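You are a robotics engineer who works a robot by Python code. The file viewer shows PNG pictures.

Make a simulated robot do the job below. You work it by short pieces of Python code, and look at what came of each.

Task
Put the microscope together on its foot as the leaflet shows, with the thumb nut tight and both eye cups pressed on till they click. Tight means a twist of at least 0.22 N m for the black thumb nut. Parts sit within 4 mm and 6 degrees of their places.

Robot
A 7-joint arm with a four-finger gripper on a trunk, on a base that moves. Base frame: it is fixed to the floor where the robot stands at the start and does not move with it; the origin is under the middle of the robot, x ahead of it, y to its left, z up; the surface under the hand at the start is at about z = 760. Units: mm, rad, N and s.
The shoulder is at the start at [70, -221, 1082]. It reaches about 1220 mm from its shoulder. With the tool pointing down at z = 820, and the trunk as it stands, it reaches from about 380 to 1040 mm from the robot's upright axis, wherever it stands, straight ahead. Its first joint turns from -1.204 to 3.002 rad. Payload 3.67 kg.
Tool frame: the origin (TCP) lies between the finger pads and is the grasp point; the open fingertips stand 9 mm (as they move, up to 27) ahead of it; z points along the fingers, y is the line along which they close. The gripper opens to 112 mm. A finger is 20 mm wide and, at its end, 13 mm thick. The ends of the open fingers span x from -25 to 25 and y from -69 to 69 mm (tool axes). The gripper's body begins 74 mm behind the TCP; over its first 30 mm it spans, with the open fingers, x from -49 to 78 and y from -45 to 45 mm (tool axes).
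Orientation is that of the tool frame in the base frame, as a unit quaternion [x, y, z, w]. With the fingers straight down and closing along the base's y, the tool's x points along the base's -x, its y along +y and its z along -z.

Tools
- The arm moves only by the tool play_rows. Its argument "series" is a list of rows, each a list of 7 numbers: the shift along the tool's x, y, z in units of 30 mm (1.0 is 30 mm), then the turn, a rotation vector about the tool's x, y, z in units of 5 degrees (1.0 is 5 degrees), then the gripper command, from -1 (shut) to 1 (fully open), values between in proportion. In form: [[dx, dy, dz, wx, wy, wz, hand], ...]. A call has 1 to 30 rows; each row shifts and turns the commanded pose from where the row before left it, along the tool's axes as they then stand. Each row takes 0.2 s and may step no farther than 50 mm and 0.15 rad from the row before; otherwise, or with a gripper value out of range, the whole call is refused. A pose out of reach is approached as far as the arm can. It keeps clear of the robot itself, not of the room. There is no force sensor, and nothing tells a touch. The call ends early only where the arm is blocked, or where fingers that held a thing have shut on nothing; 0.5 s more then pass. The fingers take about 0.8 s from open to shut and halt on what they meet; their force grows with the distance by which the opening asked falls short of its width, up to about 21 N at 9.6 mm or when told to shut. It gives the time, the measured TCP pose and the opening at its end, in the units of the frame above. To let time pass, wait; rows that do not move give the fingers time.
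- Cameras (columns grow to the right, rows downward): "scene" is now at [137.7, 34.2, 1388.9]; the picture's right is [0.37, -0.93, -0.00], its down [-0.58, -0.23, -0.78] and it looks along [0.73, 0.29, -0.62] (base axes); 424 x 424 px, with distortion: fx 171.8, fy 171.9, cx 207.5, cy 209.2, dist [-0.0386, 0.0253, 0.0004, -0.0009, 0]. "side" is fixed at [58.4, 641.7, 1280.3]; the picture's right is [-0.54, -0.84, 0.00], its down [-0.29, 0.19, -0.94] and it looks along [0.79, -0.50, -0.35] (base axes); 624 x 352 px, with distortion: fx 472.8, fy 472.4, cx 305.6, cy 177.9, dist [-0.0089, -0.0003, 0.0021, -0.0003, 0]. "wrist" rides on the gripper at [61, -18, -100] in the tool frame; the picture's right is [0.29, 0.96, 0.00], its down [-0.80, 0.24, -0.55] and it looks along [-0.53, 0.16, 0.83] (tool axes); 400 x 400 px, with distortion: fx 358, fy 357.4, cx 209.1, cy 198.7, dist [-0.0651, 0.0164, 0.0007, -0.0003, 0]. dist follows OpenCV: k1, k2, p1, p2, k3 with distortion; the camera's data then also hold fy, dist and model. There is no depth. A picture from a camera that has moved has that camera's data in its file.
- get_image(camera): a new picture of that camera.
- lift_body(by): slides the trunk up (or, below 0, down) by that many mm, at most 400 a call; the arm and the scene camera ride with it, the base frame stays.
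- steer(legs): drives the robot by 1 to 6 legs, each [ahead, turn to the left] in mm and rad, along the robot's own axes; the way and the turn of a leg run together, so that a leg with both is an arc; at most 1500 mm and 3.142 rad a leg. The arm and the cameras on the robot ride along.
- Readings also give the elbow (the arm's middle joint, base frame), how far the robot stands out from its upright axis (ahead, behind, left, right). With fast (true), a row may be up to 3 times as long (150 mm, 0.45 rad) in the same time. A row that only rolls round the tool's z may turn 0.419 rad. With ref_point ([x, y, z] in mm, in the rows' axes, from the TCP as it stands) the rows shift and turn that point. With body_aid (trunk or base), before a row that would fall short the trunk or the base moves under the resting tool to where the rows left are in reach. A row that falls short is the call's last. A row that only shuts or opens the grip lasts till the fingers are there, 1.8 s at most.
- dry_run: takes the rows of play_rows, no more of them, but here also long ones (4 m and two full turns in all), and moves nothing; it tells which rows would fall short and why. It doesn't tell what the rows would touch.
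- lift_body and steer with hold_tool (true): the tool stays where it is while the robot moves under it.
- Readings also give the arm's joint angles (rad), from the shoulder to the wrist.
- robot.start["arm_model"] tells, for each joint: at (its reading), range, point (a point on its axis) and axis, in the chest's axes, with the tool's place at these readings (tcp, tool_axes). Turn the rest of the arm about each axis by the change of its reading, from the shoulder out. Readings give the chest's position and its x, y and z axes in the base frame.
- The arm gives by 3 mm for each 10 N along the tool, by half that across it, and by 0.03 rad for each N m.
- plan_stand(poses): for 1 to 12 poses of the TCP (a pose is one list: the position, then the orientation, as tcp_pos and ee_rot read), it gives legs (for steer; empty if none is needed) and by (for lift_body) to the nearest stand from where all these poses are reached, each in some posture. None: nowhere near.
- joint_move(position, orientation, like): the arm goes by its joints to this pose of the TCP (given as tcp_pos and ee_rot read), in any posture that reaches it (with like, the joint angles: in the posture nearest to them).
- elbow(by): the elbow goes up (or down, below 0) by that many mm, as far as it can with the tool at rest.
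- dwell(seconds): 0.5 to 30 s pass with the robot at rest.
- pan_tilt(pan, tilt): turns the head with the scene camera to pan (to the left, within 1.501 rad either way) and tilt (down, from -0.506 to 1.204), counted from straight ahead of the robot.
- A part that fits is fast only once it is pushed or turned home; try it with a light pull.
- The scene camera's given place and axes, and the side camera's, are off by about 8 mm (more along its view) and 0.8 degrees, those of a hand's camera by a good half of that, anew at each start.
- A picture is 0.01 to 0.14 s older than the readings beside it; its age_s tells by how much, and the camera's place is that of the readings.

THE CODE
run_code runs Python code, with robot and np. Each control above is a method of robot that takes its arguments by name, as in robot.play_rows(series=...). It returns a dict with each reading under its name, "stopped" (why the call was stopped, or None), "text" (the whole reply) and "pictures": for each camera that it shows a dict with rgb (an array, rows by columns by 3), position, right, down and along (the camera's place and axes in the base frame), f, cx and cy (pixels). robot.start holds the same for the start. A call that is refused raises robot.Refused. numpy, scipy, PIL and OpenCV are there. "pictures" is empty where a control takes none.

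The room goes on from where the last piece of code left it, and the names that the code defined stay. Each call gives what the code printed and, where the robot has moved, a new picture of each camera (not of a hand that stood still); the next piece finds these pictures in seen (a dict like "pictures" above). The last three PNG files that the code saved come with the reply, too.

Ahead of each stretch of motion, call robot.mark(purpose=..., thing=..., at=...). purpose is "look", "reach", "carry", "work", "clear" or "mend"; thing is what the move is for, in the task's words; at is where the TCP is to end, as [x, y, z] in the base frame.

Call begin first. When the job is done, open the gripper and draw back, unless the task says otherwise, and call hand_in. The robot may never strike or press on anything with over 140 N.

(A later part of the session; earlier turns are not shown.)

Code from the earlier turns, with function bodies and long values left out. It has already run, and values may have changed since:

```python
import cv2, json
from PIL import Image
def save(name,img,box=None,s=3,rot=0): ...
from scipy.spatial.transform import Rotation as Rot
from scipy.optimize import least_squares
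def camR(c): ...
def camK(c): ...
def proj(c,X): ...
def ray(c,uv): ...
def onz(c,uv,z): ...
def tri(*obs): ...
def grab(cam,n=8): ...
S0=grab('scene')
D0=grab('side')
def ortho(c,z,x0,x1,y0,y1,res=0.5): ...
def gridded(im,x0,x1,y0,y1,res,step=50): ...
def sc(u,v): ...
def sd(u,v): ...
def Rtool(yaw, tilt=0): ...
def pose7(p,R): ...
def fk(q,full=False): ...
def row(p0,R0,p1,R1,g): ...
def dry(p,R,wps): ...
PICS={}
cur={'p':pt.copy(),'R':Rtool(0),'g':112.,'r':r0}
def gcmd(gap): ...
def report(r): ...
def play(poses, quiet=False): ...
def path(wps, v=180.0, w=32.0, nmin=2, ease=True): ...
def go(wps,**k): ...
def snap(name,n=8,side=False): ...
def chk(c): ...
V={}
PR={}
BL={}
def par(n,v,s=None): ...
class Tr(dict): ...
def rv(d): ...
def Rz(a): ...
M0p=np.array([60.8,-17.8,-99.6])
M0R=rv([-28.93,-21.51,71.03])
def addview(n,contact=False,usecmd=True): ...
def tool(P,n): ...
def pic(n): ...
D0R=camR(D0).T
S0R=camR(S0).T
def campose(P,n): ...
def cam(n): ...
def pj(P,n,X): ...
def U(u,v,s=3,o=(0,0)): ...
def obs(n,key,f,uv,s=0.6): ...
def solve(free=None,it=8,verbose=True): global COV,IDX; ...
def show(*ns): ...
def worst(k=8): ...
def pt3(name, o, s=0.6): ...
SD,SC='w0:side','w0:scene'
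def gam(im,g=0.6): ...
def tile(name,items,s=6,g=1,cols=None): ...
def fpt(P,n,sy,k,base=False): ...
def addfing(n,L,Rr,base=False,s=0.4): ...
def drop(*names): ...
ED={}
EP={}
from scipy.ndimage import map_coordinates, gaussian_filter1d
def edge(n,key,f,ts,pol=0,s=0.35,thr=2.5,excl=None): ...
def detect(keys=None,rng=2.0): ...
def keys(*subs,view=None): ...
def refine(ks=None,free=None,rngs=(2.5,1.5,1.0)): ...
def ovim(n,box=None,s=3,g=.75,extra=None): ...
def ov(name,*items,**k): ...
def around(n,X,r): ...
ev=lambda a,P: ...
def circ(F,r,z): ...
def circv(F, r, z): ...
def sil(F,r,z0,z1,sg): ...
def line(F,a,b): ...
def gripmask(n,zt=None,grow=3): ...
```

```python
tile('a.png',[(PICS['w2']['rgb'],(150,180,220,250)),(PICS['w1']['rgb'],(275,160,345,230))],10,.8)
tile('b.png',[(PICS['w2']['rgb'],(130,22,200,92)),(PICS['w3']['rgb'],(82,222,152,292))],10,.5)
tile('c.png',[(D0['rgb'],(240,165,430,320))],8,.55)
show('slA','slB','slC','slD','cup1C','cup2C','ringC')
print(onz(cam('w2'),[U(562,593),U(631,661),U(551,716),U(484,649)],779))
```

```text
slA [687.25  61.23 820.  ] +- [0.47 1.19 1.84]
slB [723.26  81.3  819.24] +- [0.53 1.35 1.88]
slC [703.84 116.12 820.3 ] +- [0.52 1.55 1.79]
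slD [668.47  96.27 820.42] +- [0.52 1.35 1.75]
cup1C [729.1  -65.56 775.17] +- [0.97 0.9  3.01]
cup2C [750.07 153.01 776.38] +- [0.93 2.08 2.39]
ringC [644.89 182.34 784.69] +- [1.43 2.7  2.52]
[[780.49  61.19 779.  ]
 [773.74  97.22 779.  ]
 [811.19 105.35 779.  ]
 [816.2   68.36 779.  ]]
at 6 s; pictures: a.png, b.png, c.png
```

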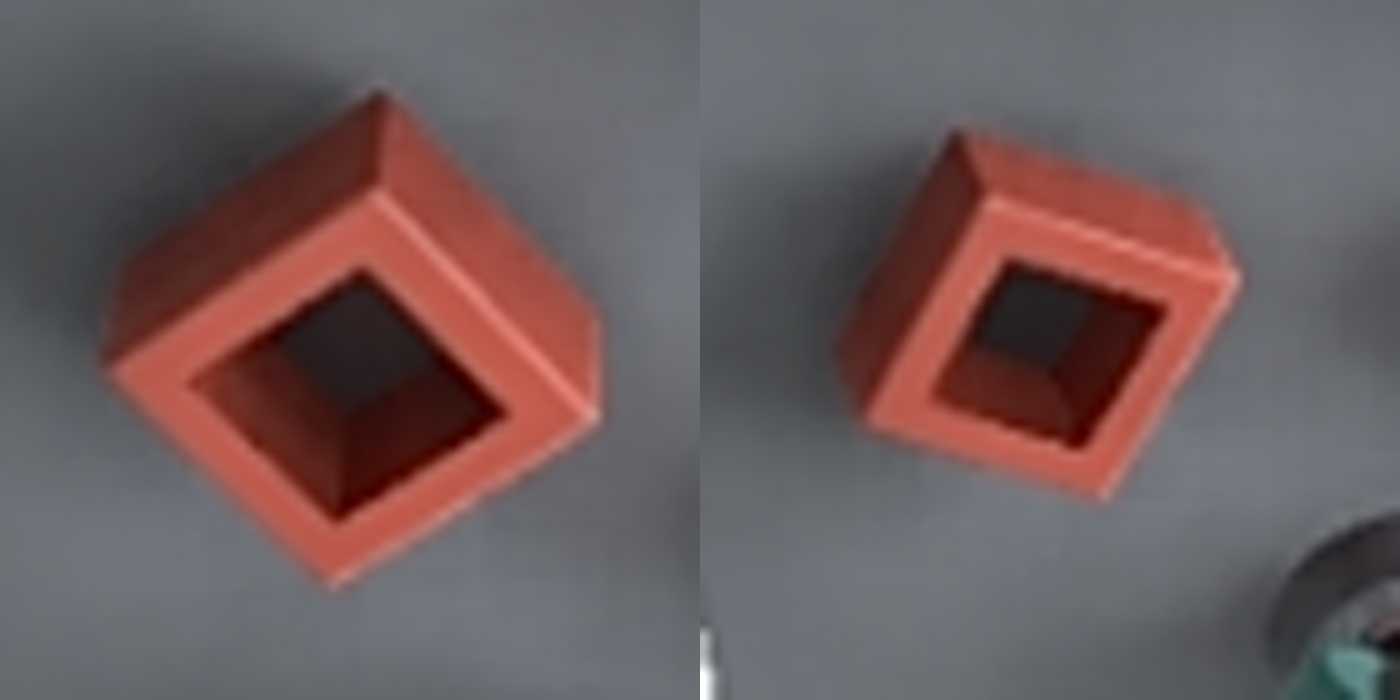

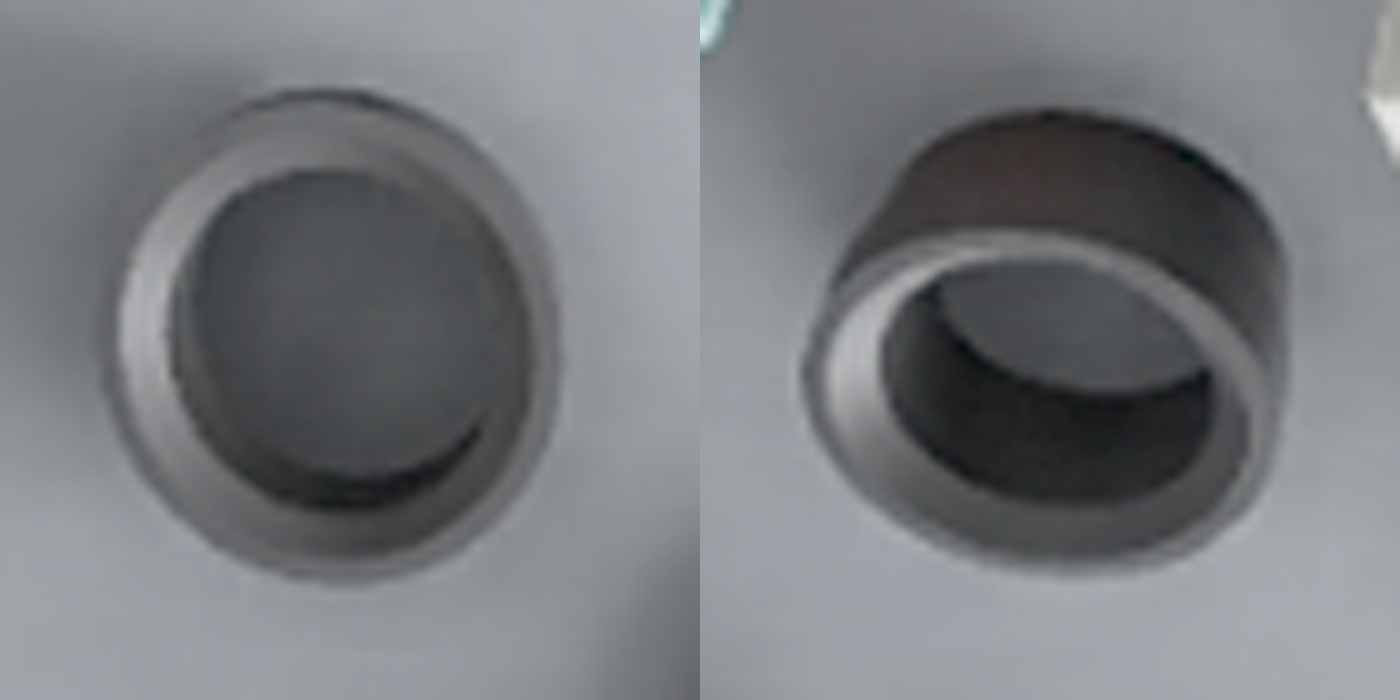

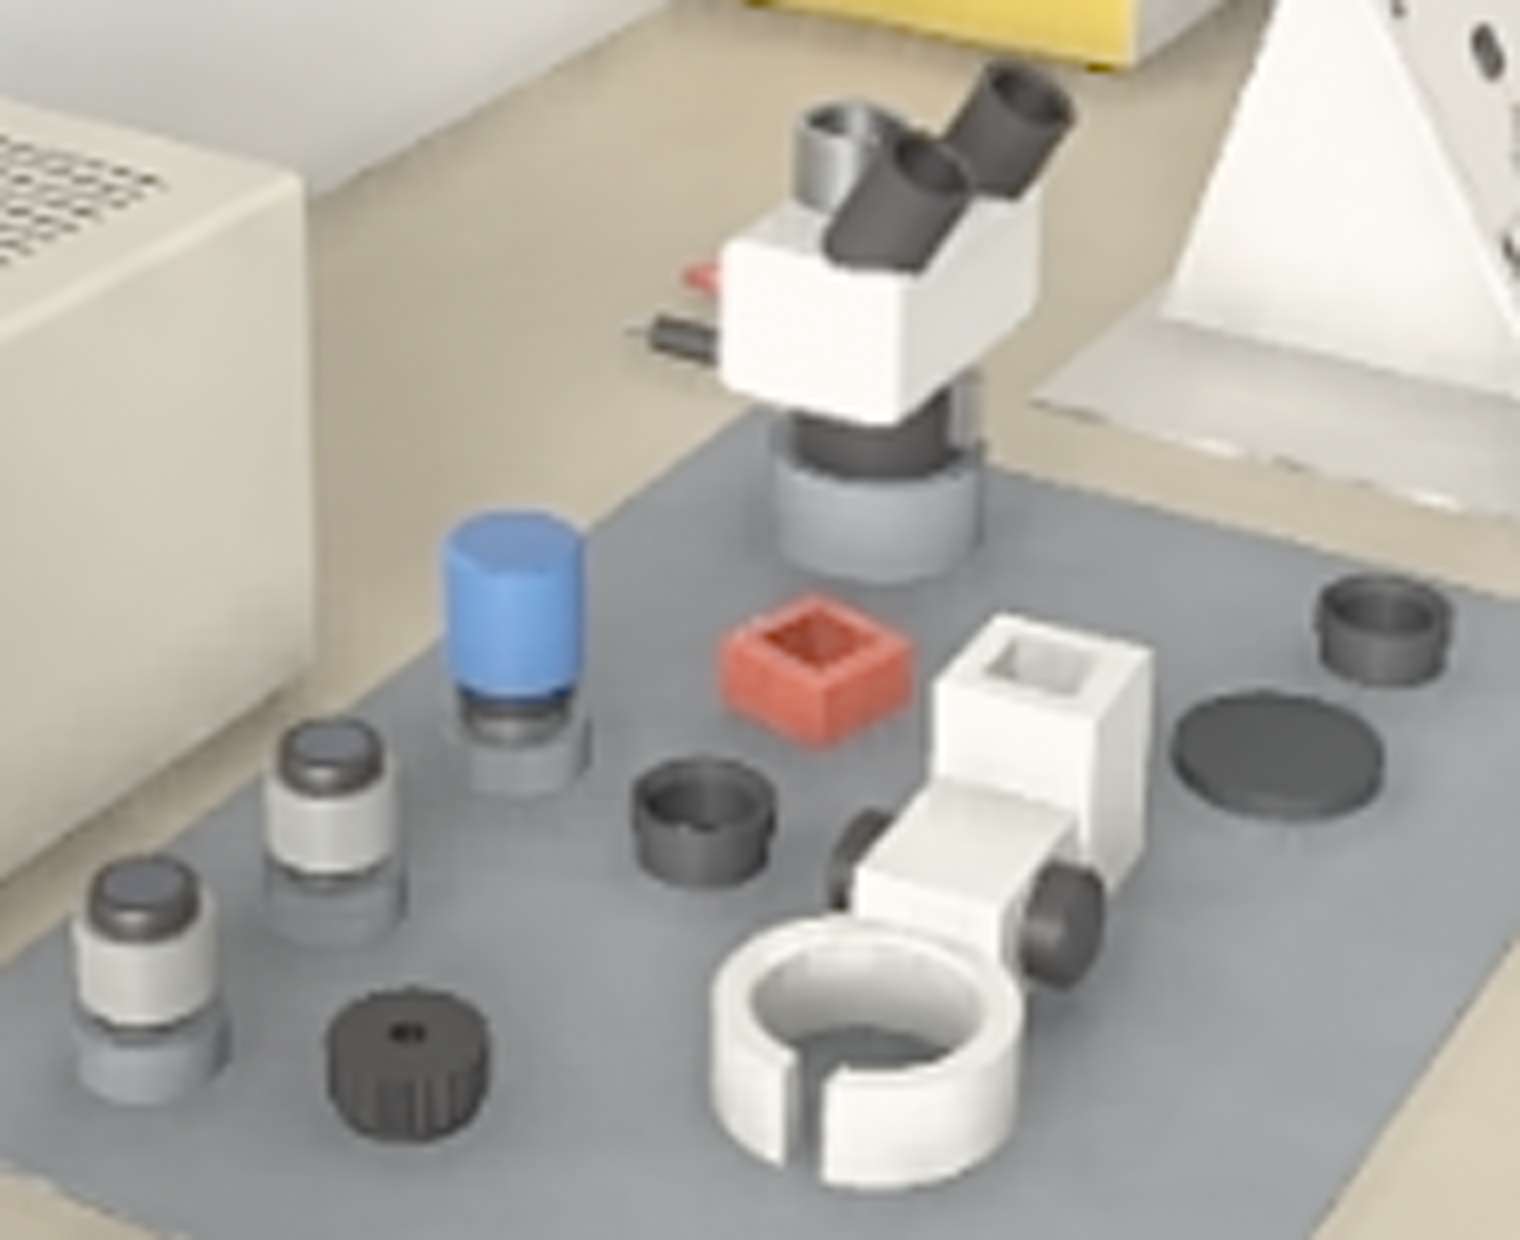

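```python
par('zm',758.5,10)
def onmat(name): return lambda P,n:(np.array([P[name][0],P[name][1],P['zm'][0]]),Rz(P[name][2] if len(P[name])>2 else 0))
def g_(name,i): return lambda P:P[name][i]
par('plate',[700.4,.9]);par('plateD',[29,6],3)
par('col',[795.3,83,11.5]);par('colD',[18.5,20,12],3)   # half, height, hole half
par('arm',[695.7,88.7,119]);par('armD',[20.3,61,12,107,35,27,26,18,38,72],5) # half,height,hole,ring dist,ring ro,ri,ring h,bridge half,bridge h,bridge end
par('cup1',[729.1,-65.5]);par('cup2',[750,153]);par('cupD',[19,18,17.5,14.5,15],3) # top ro,h,bottom ro,ri,z of ri
TL=np.linspace(.12,.88,12)
def boxedges(n,key,F,x0,x1,y0,y1,z0,z1,skip=(),inner=False,**k):
    # silhouette edges of a box (inner: also edges between two visible faces)
    p,R=F(V,n);c=R.T@(campose(V,n)[0]-p);B=[(x0,x1),(y0,y1),(z0,z1)]
    vis={(a,s):(c[a]<ev(B[a][0],V) if s==0 else c[a]>ev(B[a][1],V)) for a in range(3) for s in (0,1)}
    for a,b in ((0,1),(0,2),(1,2)):
        for s in (0,1):
            for t in (0,1):
                nm='xyz'[a]+str(s)+'xyz'[b]+str(t);cnt=int(vis[a,s])+int(vis[b,t])
                if any(q in nm for q in skip) or cnt==0 or (cnt==2 and not inner): continue
                def end(e,a=a,b=b,s=s,t=t):
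                    def f(P):
                        X=[0,0,0];X[a]=ev(B[a][s],P);X[b]=ev(B[b][t],P);X[3-a-b]=ev(B[3-a-b][e],P);return X
                    return f
                edge(n,key+nm,line(F,end(0),end(1)),TL,**k)
def sqedges(n,key,F,h,z,which=range(4),**k):
    cs=[(1,-1),(1,1),(-1,1),(-1,-1),(1,-1)]
    for i in which:
        edge(n,key+str(i),line(F,lambda P,i=i:[cs[i][0]*ev(h,P),cs[i][1]*ev(h,P),ev(z,P)],lambda P,i=i:[cs[i+1][0]*ev(h,P),cs[i+1][1]*ev(h,P),ev(z,P)]),TL,**k)
def neg(f): return lambda P:-f(P)
def cyl(n,key,F,r,z0,z1,sides=True,top=True,bot=True,step=8,**k):
    if top: edge(n,key+'T',circv(F,r,z1),np.arange(96,265,step),**k)
    if bot: edge(n,key+'B',circv(F,r,z0),np.arange(-64,65,step),**k)
    if sides:
        for sg in (-1,1): edge(n,key+'S%d'%sg,sil(F,r,z0,z1,sg),np.linspace(.2,.8,6),**k)
def m_collar(n,F):
    h=g_('colD',0);boxedges(n,'col',F,neg(h),h,neg(h),h,0,g_('colD',1));sqedges(n,'colH',F,g_('colD',2),g_('colD',1))
def m_cup(n,key,F):
    edge(n,key+'T',circv(F,g_('cupD',0),g_('cupD',1)),np.arange(90,271,10));edge(n,key+'B',circv(F,g_('cupD',2),0),np.arange(-40,41,10))
    edge(n,key+'I',circv(F,g_('cupD',3),g_('cupD',4)),np.arange(80,281,10))
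for n in ['w0','w1','w2','w3',SD]: cyl(n,'plate',onmat('plate'),g_('plateD',0),0,g_('plateD',1),sides=False)
for n in ['w1','w2',SD]: m_collar(n,onmat('col'))
for n in ['w0','w1','w2',SD]: m_cup(n,'cup1',onmat('cup1'))
for n in ['w2','w3',SD]: m_cup(n,'cup2',onmat('cup2'))
FA=onmat('arm');hA=g_('armD',0)
for n in ['w1','w2','w3',SD]:
    boxedges(n,'arm',FA,neg(hA),hA,neg(hA),hA,0,g_('armD',1),skip=('x1',))
    if n!=SD: sqedges(n,'armH',FA,g_('armD',2),g_('armD',1))
def sub(F,off,Rl=None):
    def f(P,n):
        p,R=F(P,n);return p+R@np.array(ev(off,P),float),(R if Rl is None else R@ev(Rl,P))
    return f
FR=sub(FA,lambda P:[P['armD'][3],0,0])
edge('w3','armRo',circ(FR,g_('armD',4),g_('armD',6)),np.r_[-90:-14:6,15:91:6])
edge('w3','armRi',circ(FR,g_('armD',5),g_('armD',6)),np.r_[-110:-19:6,20:125:6])
edge(SD,'armRb',circv(FR,g_('armD',4),0),np.r_[-70:-40:6,-10:75:6])
for sg in (-1,1): edge(SD,'armRs%d'%sg,sil(FR,g_('armD',4),0,g_('armD',6),sg),TL)
refine(rngs=(3,2,1.2,1));show('zm','mount','side','plate','plateD','col','colD','arm','armD','cup1','cup2','cupD','matFR','v_w0','v_w1','v_w2','v_w3');worst()
ov('a.png','w2');ov('b.png','w3');ov('c.png',(SD,(290,225,430,320),10))
```

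```text
rms 0.468 n 1547 it 3
zm [760.9] +- [1.14]
mount [0.54 0.8  3.94 0.39 0.01 0.35] +- [0.36 0.17 0.71 0.05 0.07 0.05]
side [ 6.79  0.31  3.31  0.36  0.11 -0.19] +- [2.08 2.52 2.17 0.08 0.1  0.1 ]
plate [700.98   0.85] +- [0.34 0.5 ]
plateD [27.92  7.52] +- [0.1  0.32]
col [796.09  82.69   9.23] +- [0.48 0.68 0.26]
colD [18.54 19.68 12.09] +- [0.06 0.15 0.06]
arm [695.98  88.37 118.53] +- [0.35 0.66 0.09]
armD [ 20.67  59.54  12.15 105.69  34.77  27.42  24.84  18.    38.    72.  ] +- [0.07 0.21 0.04 0.5  0.14 0.15 0.37 5.   5.   5.  ]
cup1 [729.53 -65.29] +- [0.36 0.43]
cup2 [750.43 153.31] +- [0.44 0.83]
cupD [18.82 16.63 17.69 13.67 13.54] +- [0.1  0.2  0.11 0.08 0.19]
matFR [ 683.51 -148.97  759.83] +- [0.61 0.62 1.79]
v_w0 [-0.15  0.28  0.27  0.06  0.01  0.03] +- [0.39 0.4  0.42 0.05 0.06 0.06]
v_w1 [-0.33 -0.05 -0.14 -0.03  0.03 -0.04] +- [0.34 0.33 0.36 0.05 0.05 0.05]
v_w2 [ 0.44 -0.22 -0.15  0.   -0.    0.  ] +- [0.29 0.29 0.29 0.05 0.05 0.04]
v_w3 [ 0.04 -0.    0.01  0.02 -0.07  0.03] +- [0.35 0.33 0.36 0.06 0.05 0.05]
[(2.1, ('w3', ('f', 1, 0, True))), (2.0, ('w3', ('f', -1, 2, True))), (1.7, ('w1', ('f', 1, 2, False))), (1.6, ('w1', 'portC')), (1.5, ('w3', ('f', 1, 2, True))), (1.4, ('w0', ('f', -1, 3, False))), (1.3, ('w3', ('f', -1, 0, True))), (1.2, ('w0', ('f', 1, 2, False)))]
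at 6 s; pictures: a.png, b.png, c.png
```

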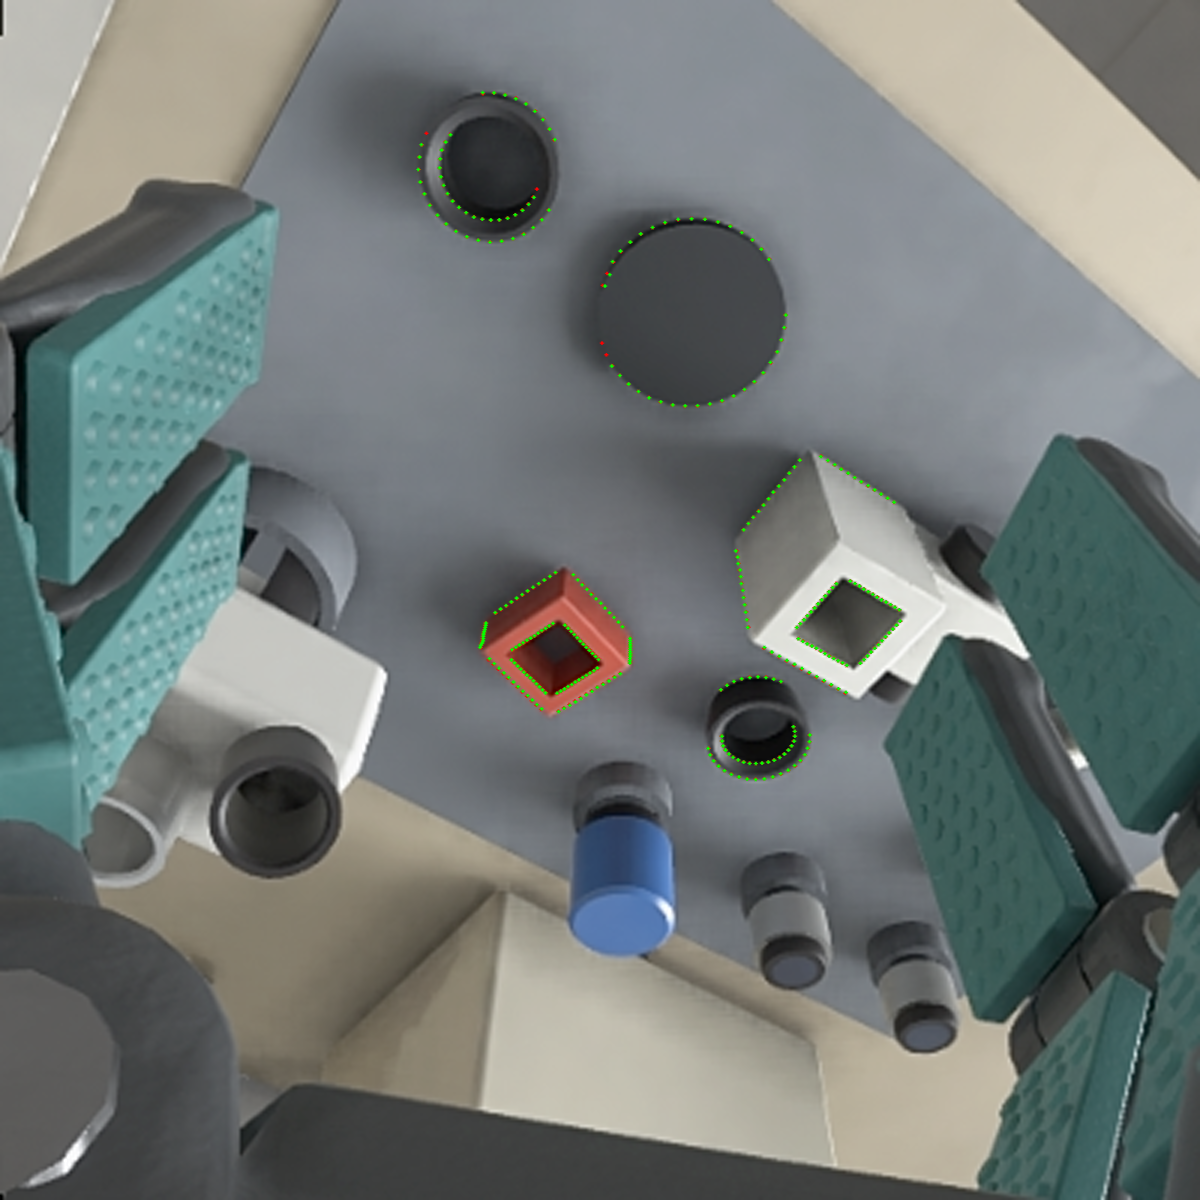

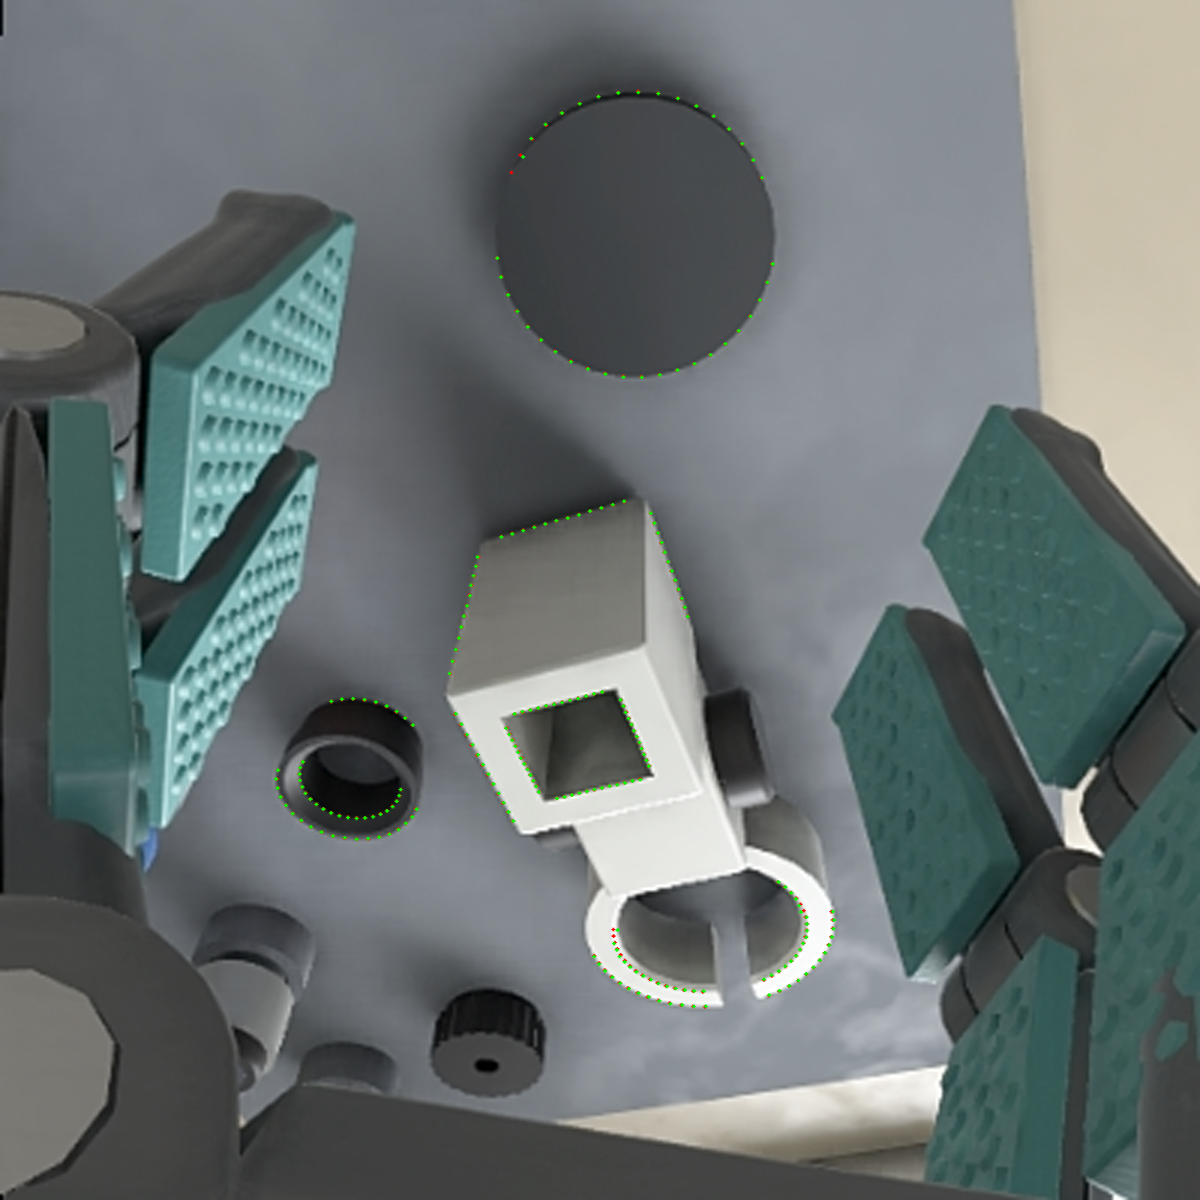

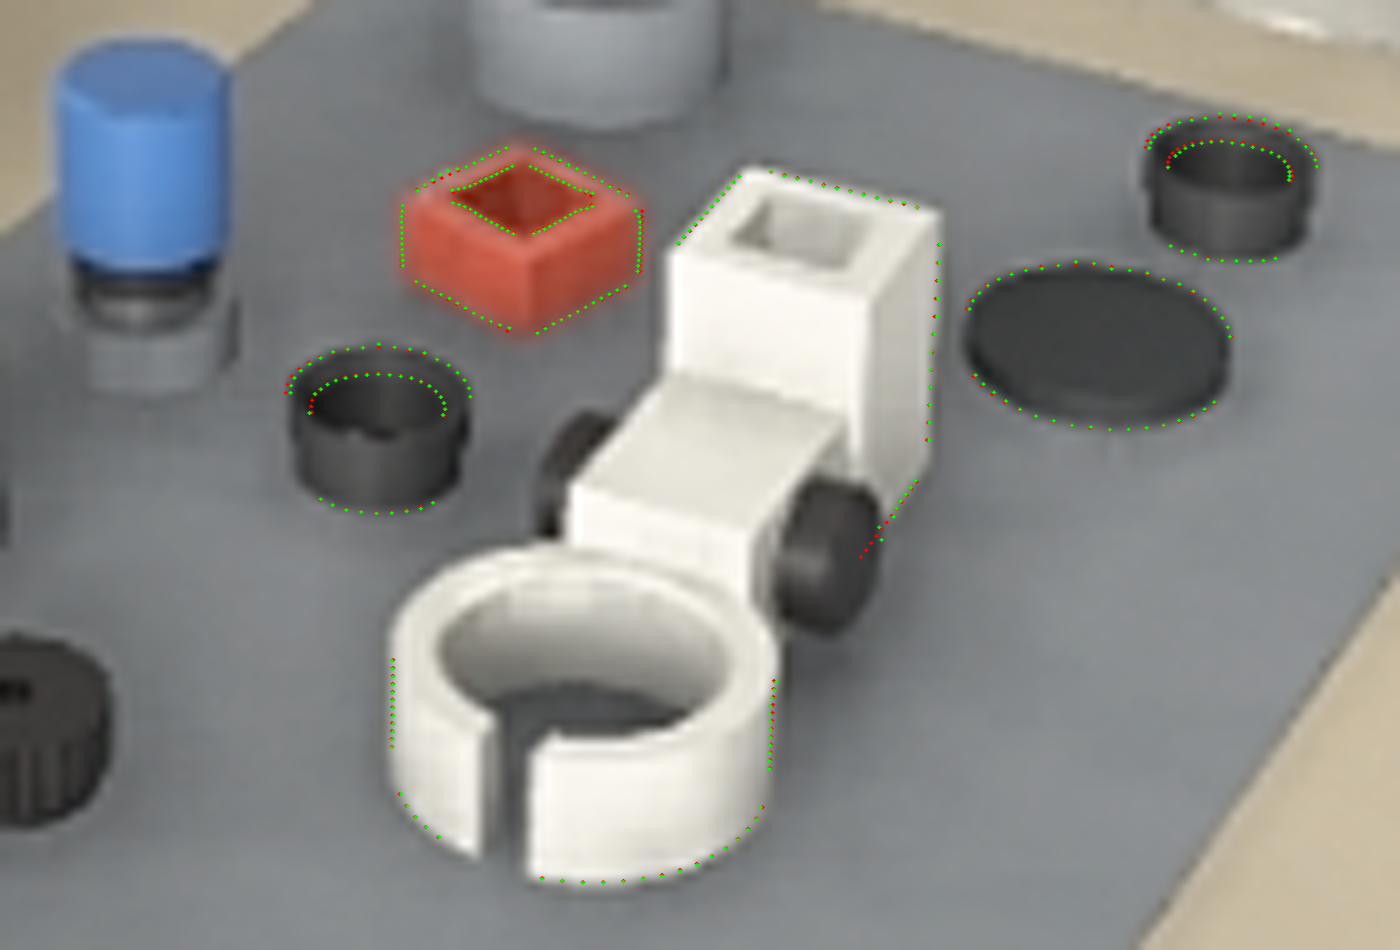

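```python
def tipz(gap): return float(np.interp(gap,[0,20,30,40,56,66,75,89.8,105,112],[26.5,27,27,26.6,25.1,23.5,21.7,17.9,12.1,9]))
r=go([([701,.9,830],Rtool(84),69),([701,.9,790],Rtool(84),68)],v=120)
def newview(n,contact=False,**k):
    snap(n);addview(n,contact,**k);gripmask(n)
newview('w4')
cyl('w4','plate',onmat('plate'),g_('plateD',0),0,g_('plateD',1),sides=False)
def fingedges(n):
    par('f_'+n,[PICS[n]['gap']/2,tipz(PICS[n]['gap'])],[0.7,5])
    for sy in (-1,1):
        for a,b in ((0,1),(2,3)):
            edge(n,'fe%d%d'%(sy,a),lambda P,n,t,sy=sy,a=a,b=b:fpt(P,n,sy,a)+t[:,None]*(fpt(P,n,sy,b)-fpt(P,n,sy,a)),TL)
fingedges('w4')
boxedges('w4','arm',FA,neg(hA),hA,neg(hA),hA,0,g_('armD',1),skip=('x1',))
refine(keys(view='w4'),rngs=(4,2,1));show('zm','mount','plate','plateD','f_w4','v_w4');print(tool(V,'w4')[0])
ov('a.png','w4')
```

```text
t 7.4 tcp [701.6, 1.0, 794.0] err [0.6 0.1 4. ] rot err deg [ 0.21 -0.58 -0.  ] gap 68.2 stop None q [2.304, -0.056, 0.398, 1.826, -0.503, -0.557, -0.719]
rms 0.472 n 1582 it 3
zm [759.8] +- [0.94]
mount [0.53 0.83 3.91 0.41 0.02 0.35] +- [0.35 0.15 0.7  0.05 0.07 0.04]
plate [700.99   1.06] +- [0.28 0.43]
plateD [27.99  7.59] +- [0.09 0.32]
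f_w4 [34.1  23.06] +- [0.7 5. ]
v_w4 [ 0.11  0.14  0.54  0.03 -0.    0.01] +- [0.28 0.3  0.36 0.07 0.07 0.07]
[701.91   0.99 792.49]
at 7 s; pictures: scene, wrist, side, a.png
```

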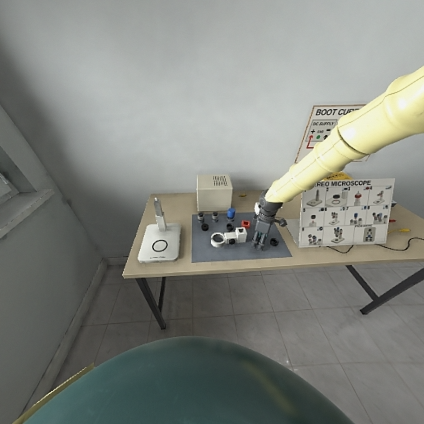

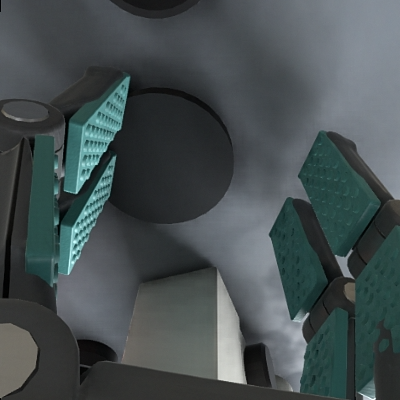

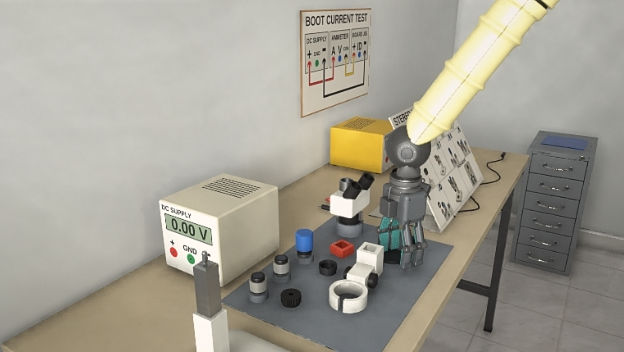

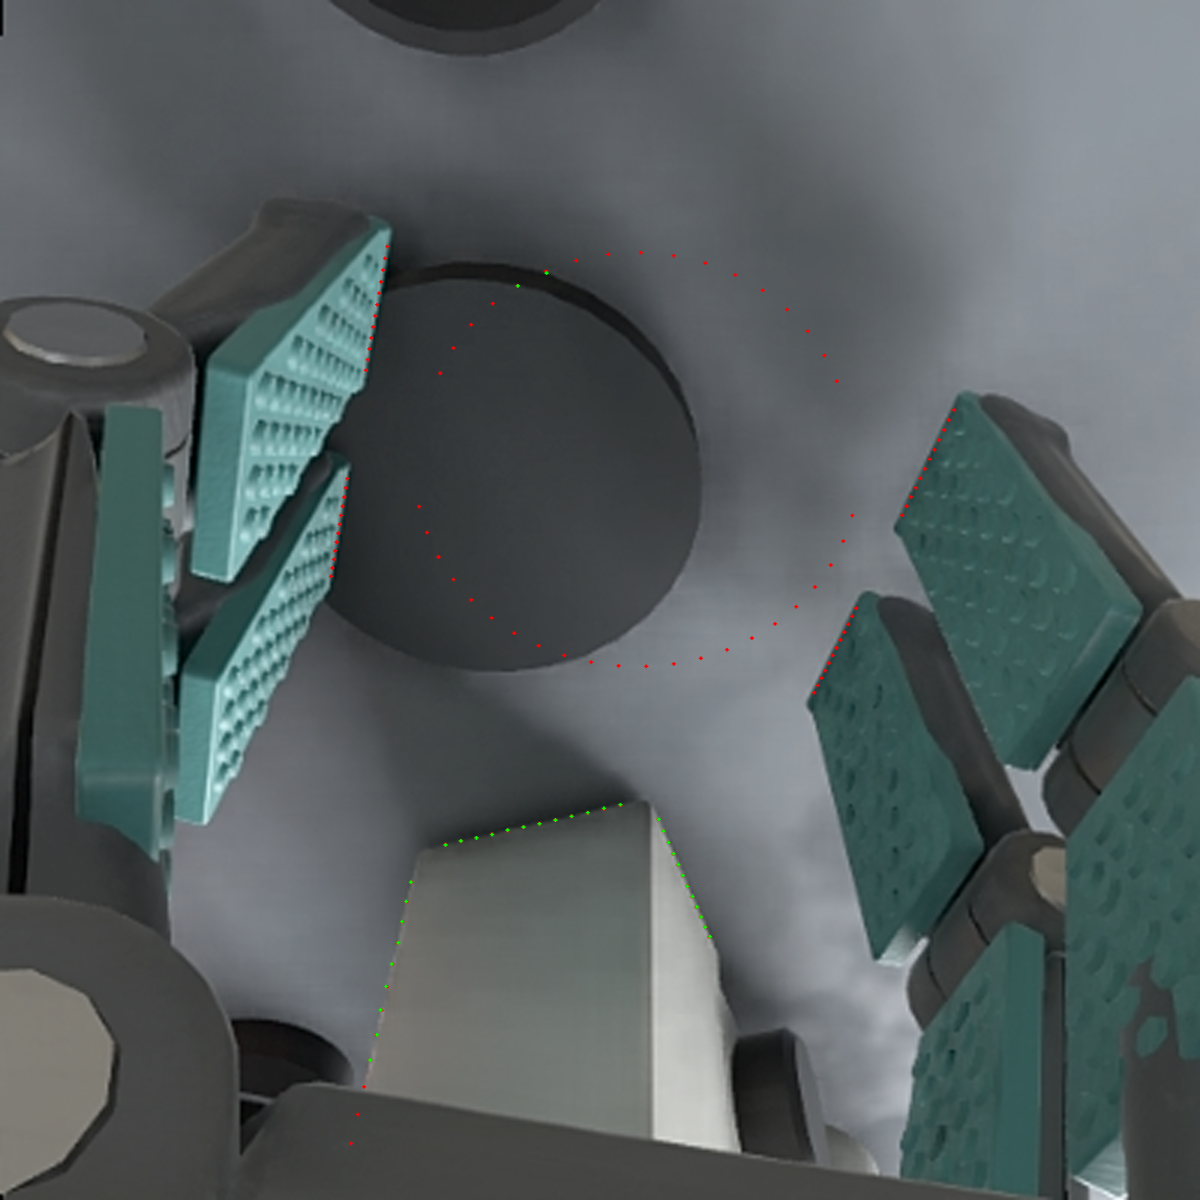

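```python
def delkeys(ks):
    for k in list(ks): ED.pop(k,None);BL.pop(k,None);EP.pop(k,None)
delkeys(keys('plate',view='w4'));addview('w4',True)
X=onz(cam('w4'),[U(702,480),U(500,671),U(331,600),U(480,279),U(640,610)],767.5)
s=least_squares(lambda c:np.hypot(*(X[:,:2]-c).T)-28,[720,0]);print(s.x,s.fun)
par('plate2',s.x);cyl('w4','plate',onmat('plate2'),g_('plateD',0),0,g_('plateD',1),sides=False)
_detect=detect
def detect(ks=None,rng=2.0):
    for k in (ks if ks is not None else list(ED)):
        c=pic(k[0])
        if str(k[1]).startswith('fe') and 'mask' in c:
            m=c.pop('mask');_detect([k],min(rng,2.5));c['mask']=m
        else: _detect([k],rng)
refine(keys(view='w4'),rngs=(4,2,1));show('zm','mount','plate2','plateD','f_w4','v_w4');print(tool(V,'w4')[0])
ov('a.png','w4')
d=np.abs(PICS['w4']['side']['rgb'].astype(int)-D0['rgb']).clip(0,85).astype(np.uint8)*3
tile('b.png',[(d,(170,150,450,352))],5)
tile('c.png',[(PICS['w3']['side']['rgb'],(350,190,450,290)),(PICS['w4']['side']['rgb'],(350,190,450,290))],7,.7)
print(cur['r']['text'])
```

```text
[720.79   5.48] [ 0.3   0.67 -0.38 -0.11 -0.81]
rms 0.464 n 1655 it 1
zm [760.9] +- [0.97]
mount [0.43 0.78 4.1  0.38 0.01 0.33] +- [0.34 0.15 0.69 0.05 0.07 0.04]
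plate2 [720.13   5.77] +- [0.31 0.45]
plateD [27.93  7.39] +- [0.08 0.26]
f_w4 [34.12 24.04] +- [0.17 0.57]
v_w4 [-0.48  0.25 -0.15 -0.    0.01 -0.  ] +- [0.31 0.35 0.42 0.07 0.07 0.07]
[701.91   1.06 793.25]
t: 7.4
tcp_pos: [701.6, 1.0, 794.0]
ee_rot: [-0.669, 0.743, -0.002, 0.005]
finger_gap: 68.2
joint angles: [2.304, -0.056, 0.398, 1.826, -0.503, -0.557, -0.719]
elbow: [477.1, -178.9, 1401.9]
joints allow a turn about the tool's z of: [1.396, -2.793]
trunk travel left (down, up): [-530.0, 310.0]
robot x, y, heading: [1.3, -0.7, -0.006]
stands out: [769.0, 280.0, 300.0, 300.0]
chest position: [-0.0, 0.5, 1081.9]
chest axes: [[1.0, 0.0, 0.0001], [0.0, 1.0, 0.0001], [-0.0001, -0.0001, 1.0]]
head pan, tilt: [0.377, 0.674]
at 7 s; pictures: a.png, b.png, c.png
```

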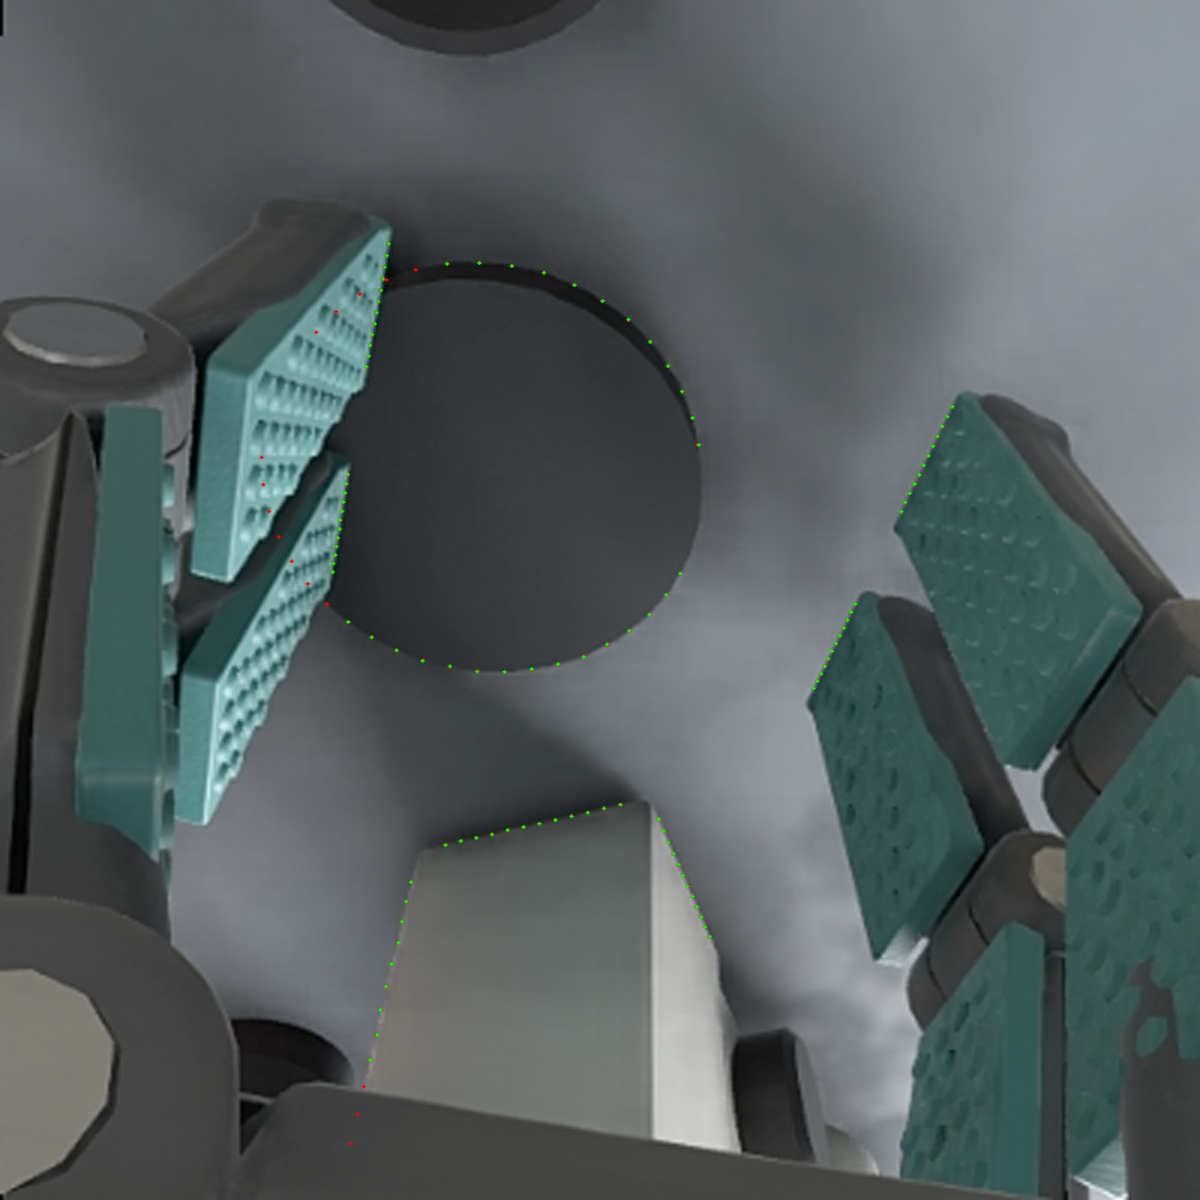

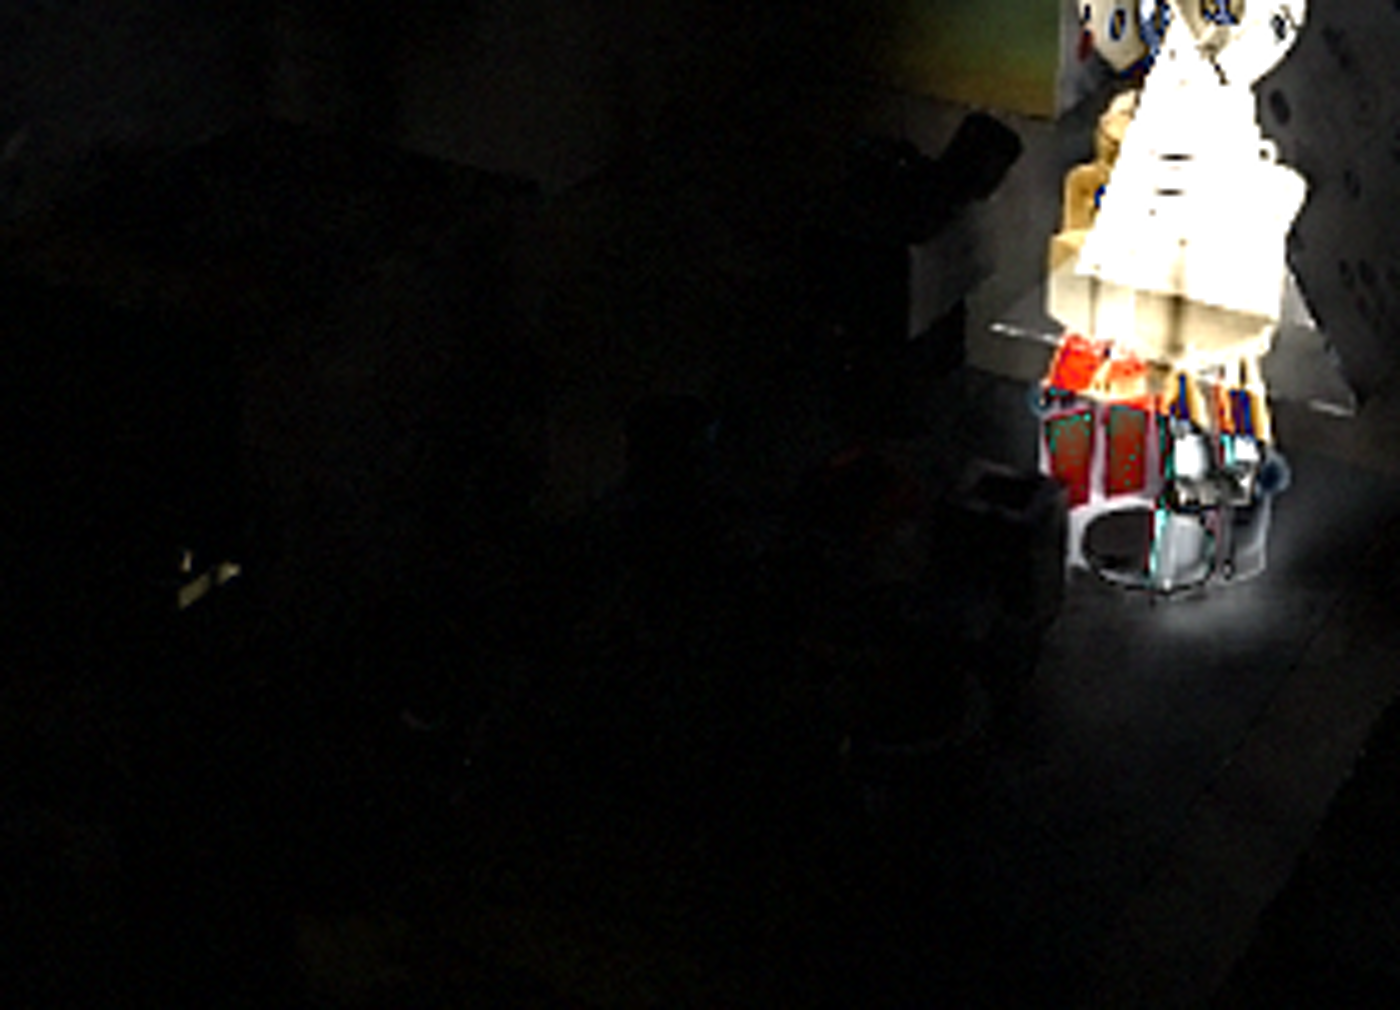

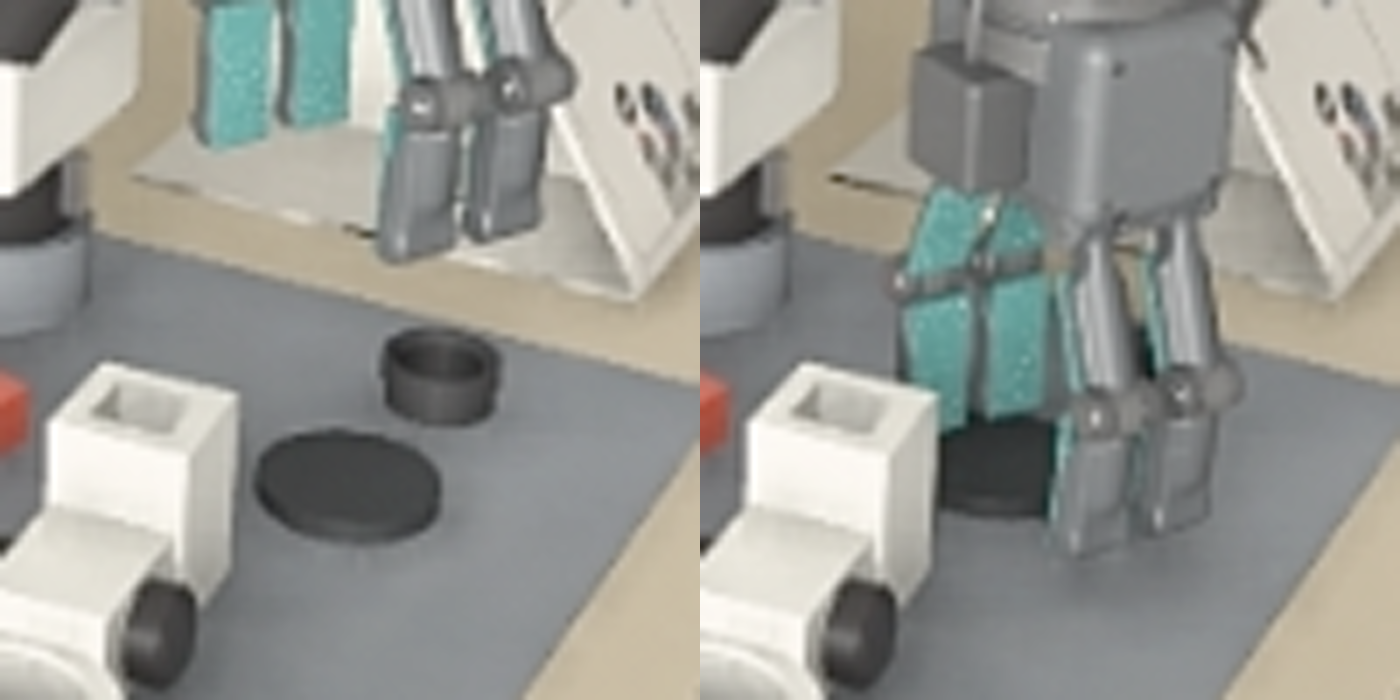

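```python
robot.mark(purpose='mend',thing='black stage plate',at=[720.1,5.8,788.5])
r=go([([702,1.2,800],),([719.5,5.7,800],),([720.1,5.8,788.5],)],v=45)
newview('w5');fingedges('w5')
cyl('w5','plate',onmat('plate2'),g_('plateD',0),0,g_('plateD',1),sides=False)
boxedges('w5','arm',FA,neg(hA),hA,neg(hA),hA,0,g_('armD',1),skip=('x1',))
refine(keys(view='w5'),rngs=(4,2,1));show('zm','mount','plate2','f_w5','v_w5');print(tool(V,'w5')[0])
ov('a.png','w5')
```

```text
t 9.0 tcp [721.1, 5.4, 793.5] err [ 1.  -0.4  5. ] rot err deg [ 0.13 -0.66 -0.16] gap 68.4 stop None q [2.279, -0.058, 0.401, 1.768, -0.499, -0.588, -0.733]
rms 0.496 n 1737 it 3
zm [760.67] +- [0.87]
mount [0.35 0.83 4.03 0.41 0.05 0.33] +- [0.33 0.13 0.68 0.05 0.06 0.03]
plate2 [719.73   5.38] +- [0.26 0.41]
f_w5 [34.64 25.54] +- [0.17 0.57]
v_w5 [ 0.86  0.87  0.5   0.03 -0.01  0.  ] +- [0.27 0.3  0.34 0.07 0.07 0.06]
[722.18   6.41 791.39]
at 9 s; pictures: scene, wrist, side, a.png
```

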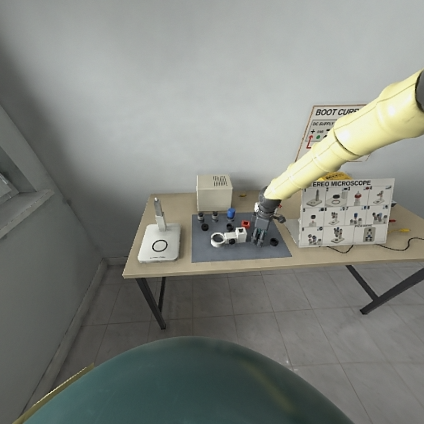

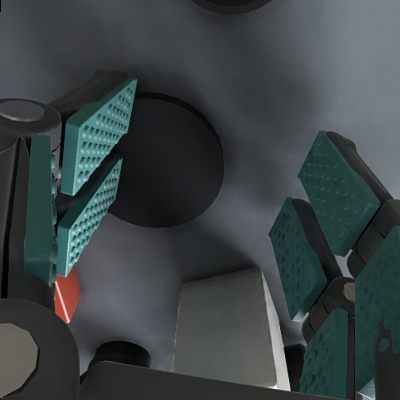

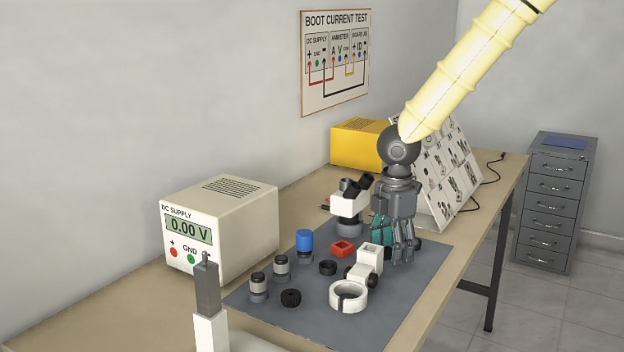

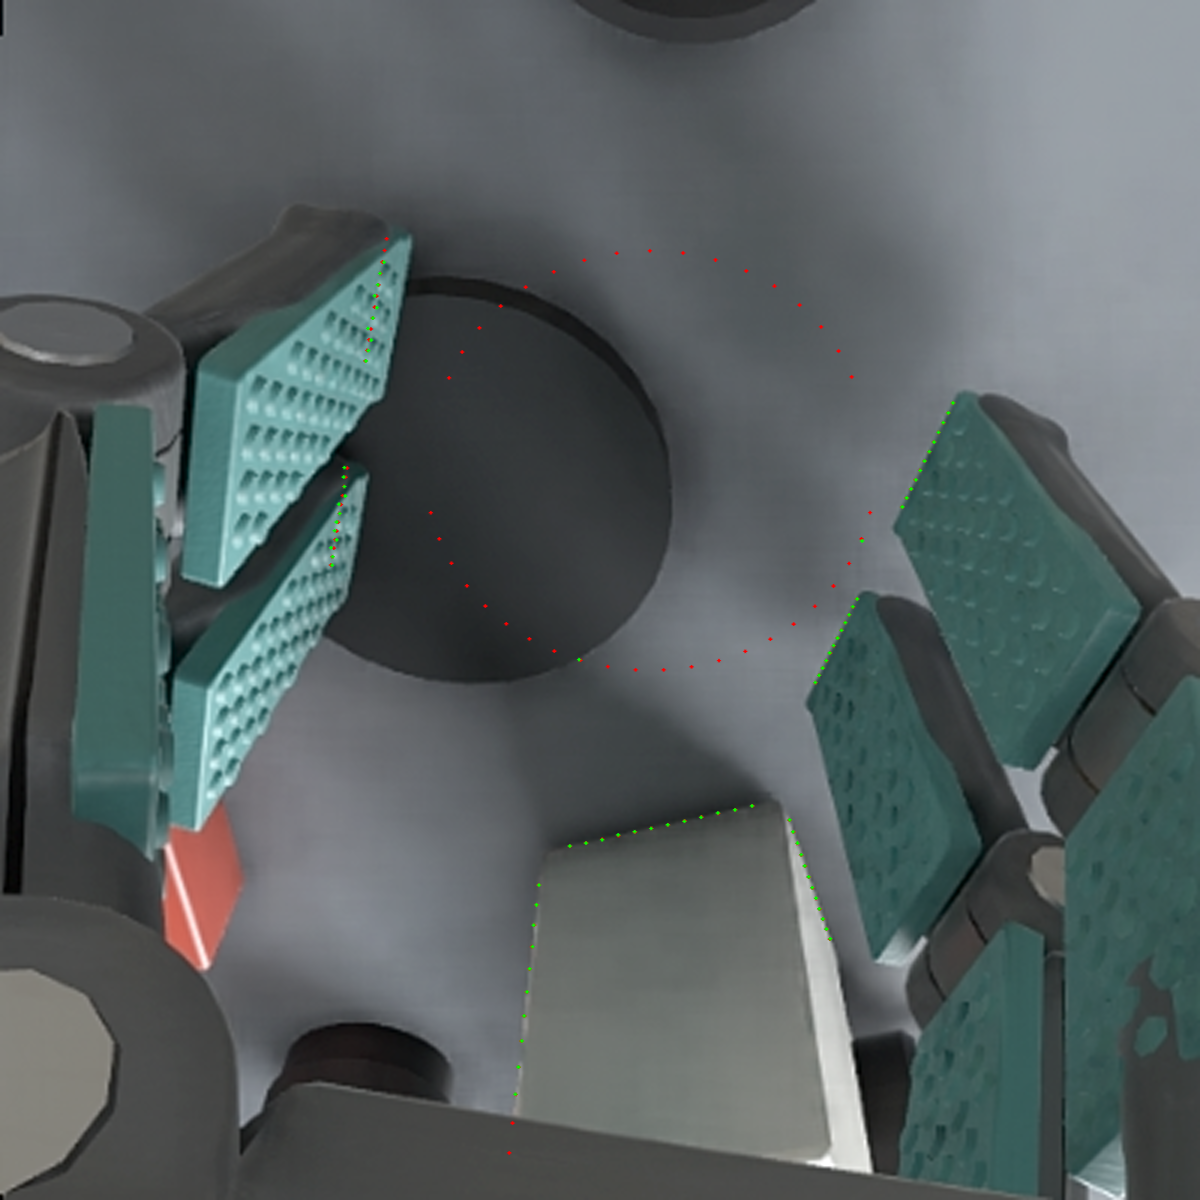

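```python
delkeys(keys('plate','fe',view='w5'));addview('w5',True)
X=onz(cam('w5'),[U(671,500),U(480,684),U(327,637),U(440,294),U(620,632)],768.3)
s=least_squares(lambda c:np.hypot(*(X[:,:2]-c).T)-28,[740,10]);print(s.x,s.fun)
par('plate3',s.x);cyl('w5','plate',onmat('plate3'),g_('plateD',0),0,g_('plateD',1),sides=False)
refine(keys(view='w5'),rngs=(4,2,1));show('zm','plate3');print(tool(V,'w5')[0])
px,py=V['plate3']
robot.mark(purpose='mend',thing='black stage plate',at=[float(px),float(py),788.5])
r=go([([720.5,5.9,812],),([px,py,822],None,72)],v=70)
newview('w6')
ov('a.png',('w6',None,3,.75,[circ(onmat('plate3'),28,7.5)(V,'w6',np.arange(0,361,5))]))
```

```text
[743.72  12.33] [-0.21  0.06  0.    0.26  0.27]
rms 0.465 n 1716 it 3
zm [761.23] +- [0.9]
plate3 [744.19  12.63] +- [0.3  0.43]
[722.47   6.01 792.44]
t 10.4 tcp [743.8, 12.3, 822.1] err [-0.39 -0.33  0.1 ] rot err deg [ 0.08 -0.09 -0.  ] gap 70.6 stop None q [2.285, -0.042, 0.428, 1.702, -0.478, -0.679, -0.763]
at 10 s; pictures: scene, wrist, side, a.png
```

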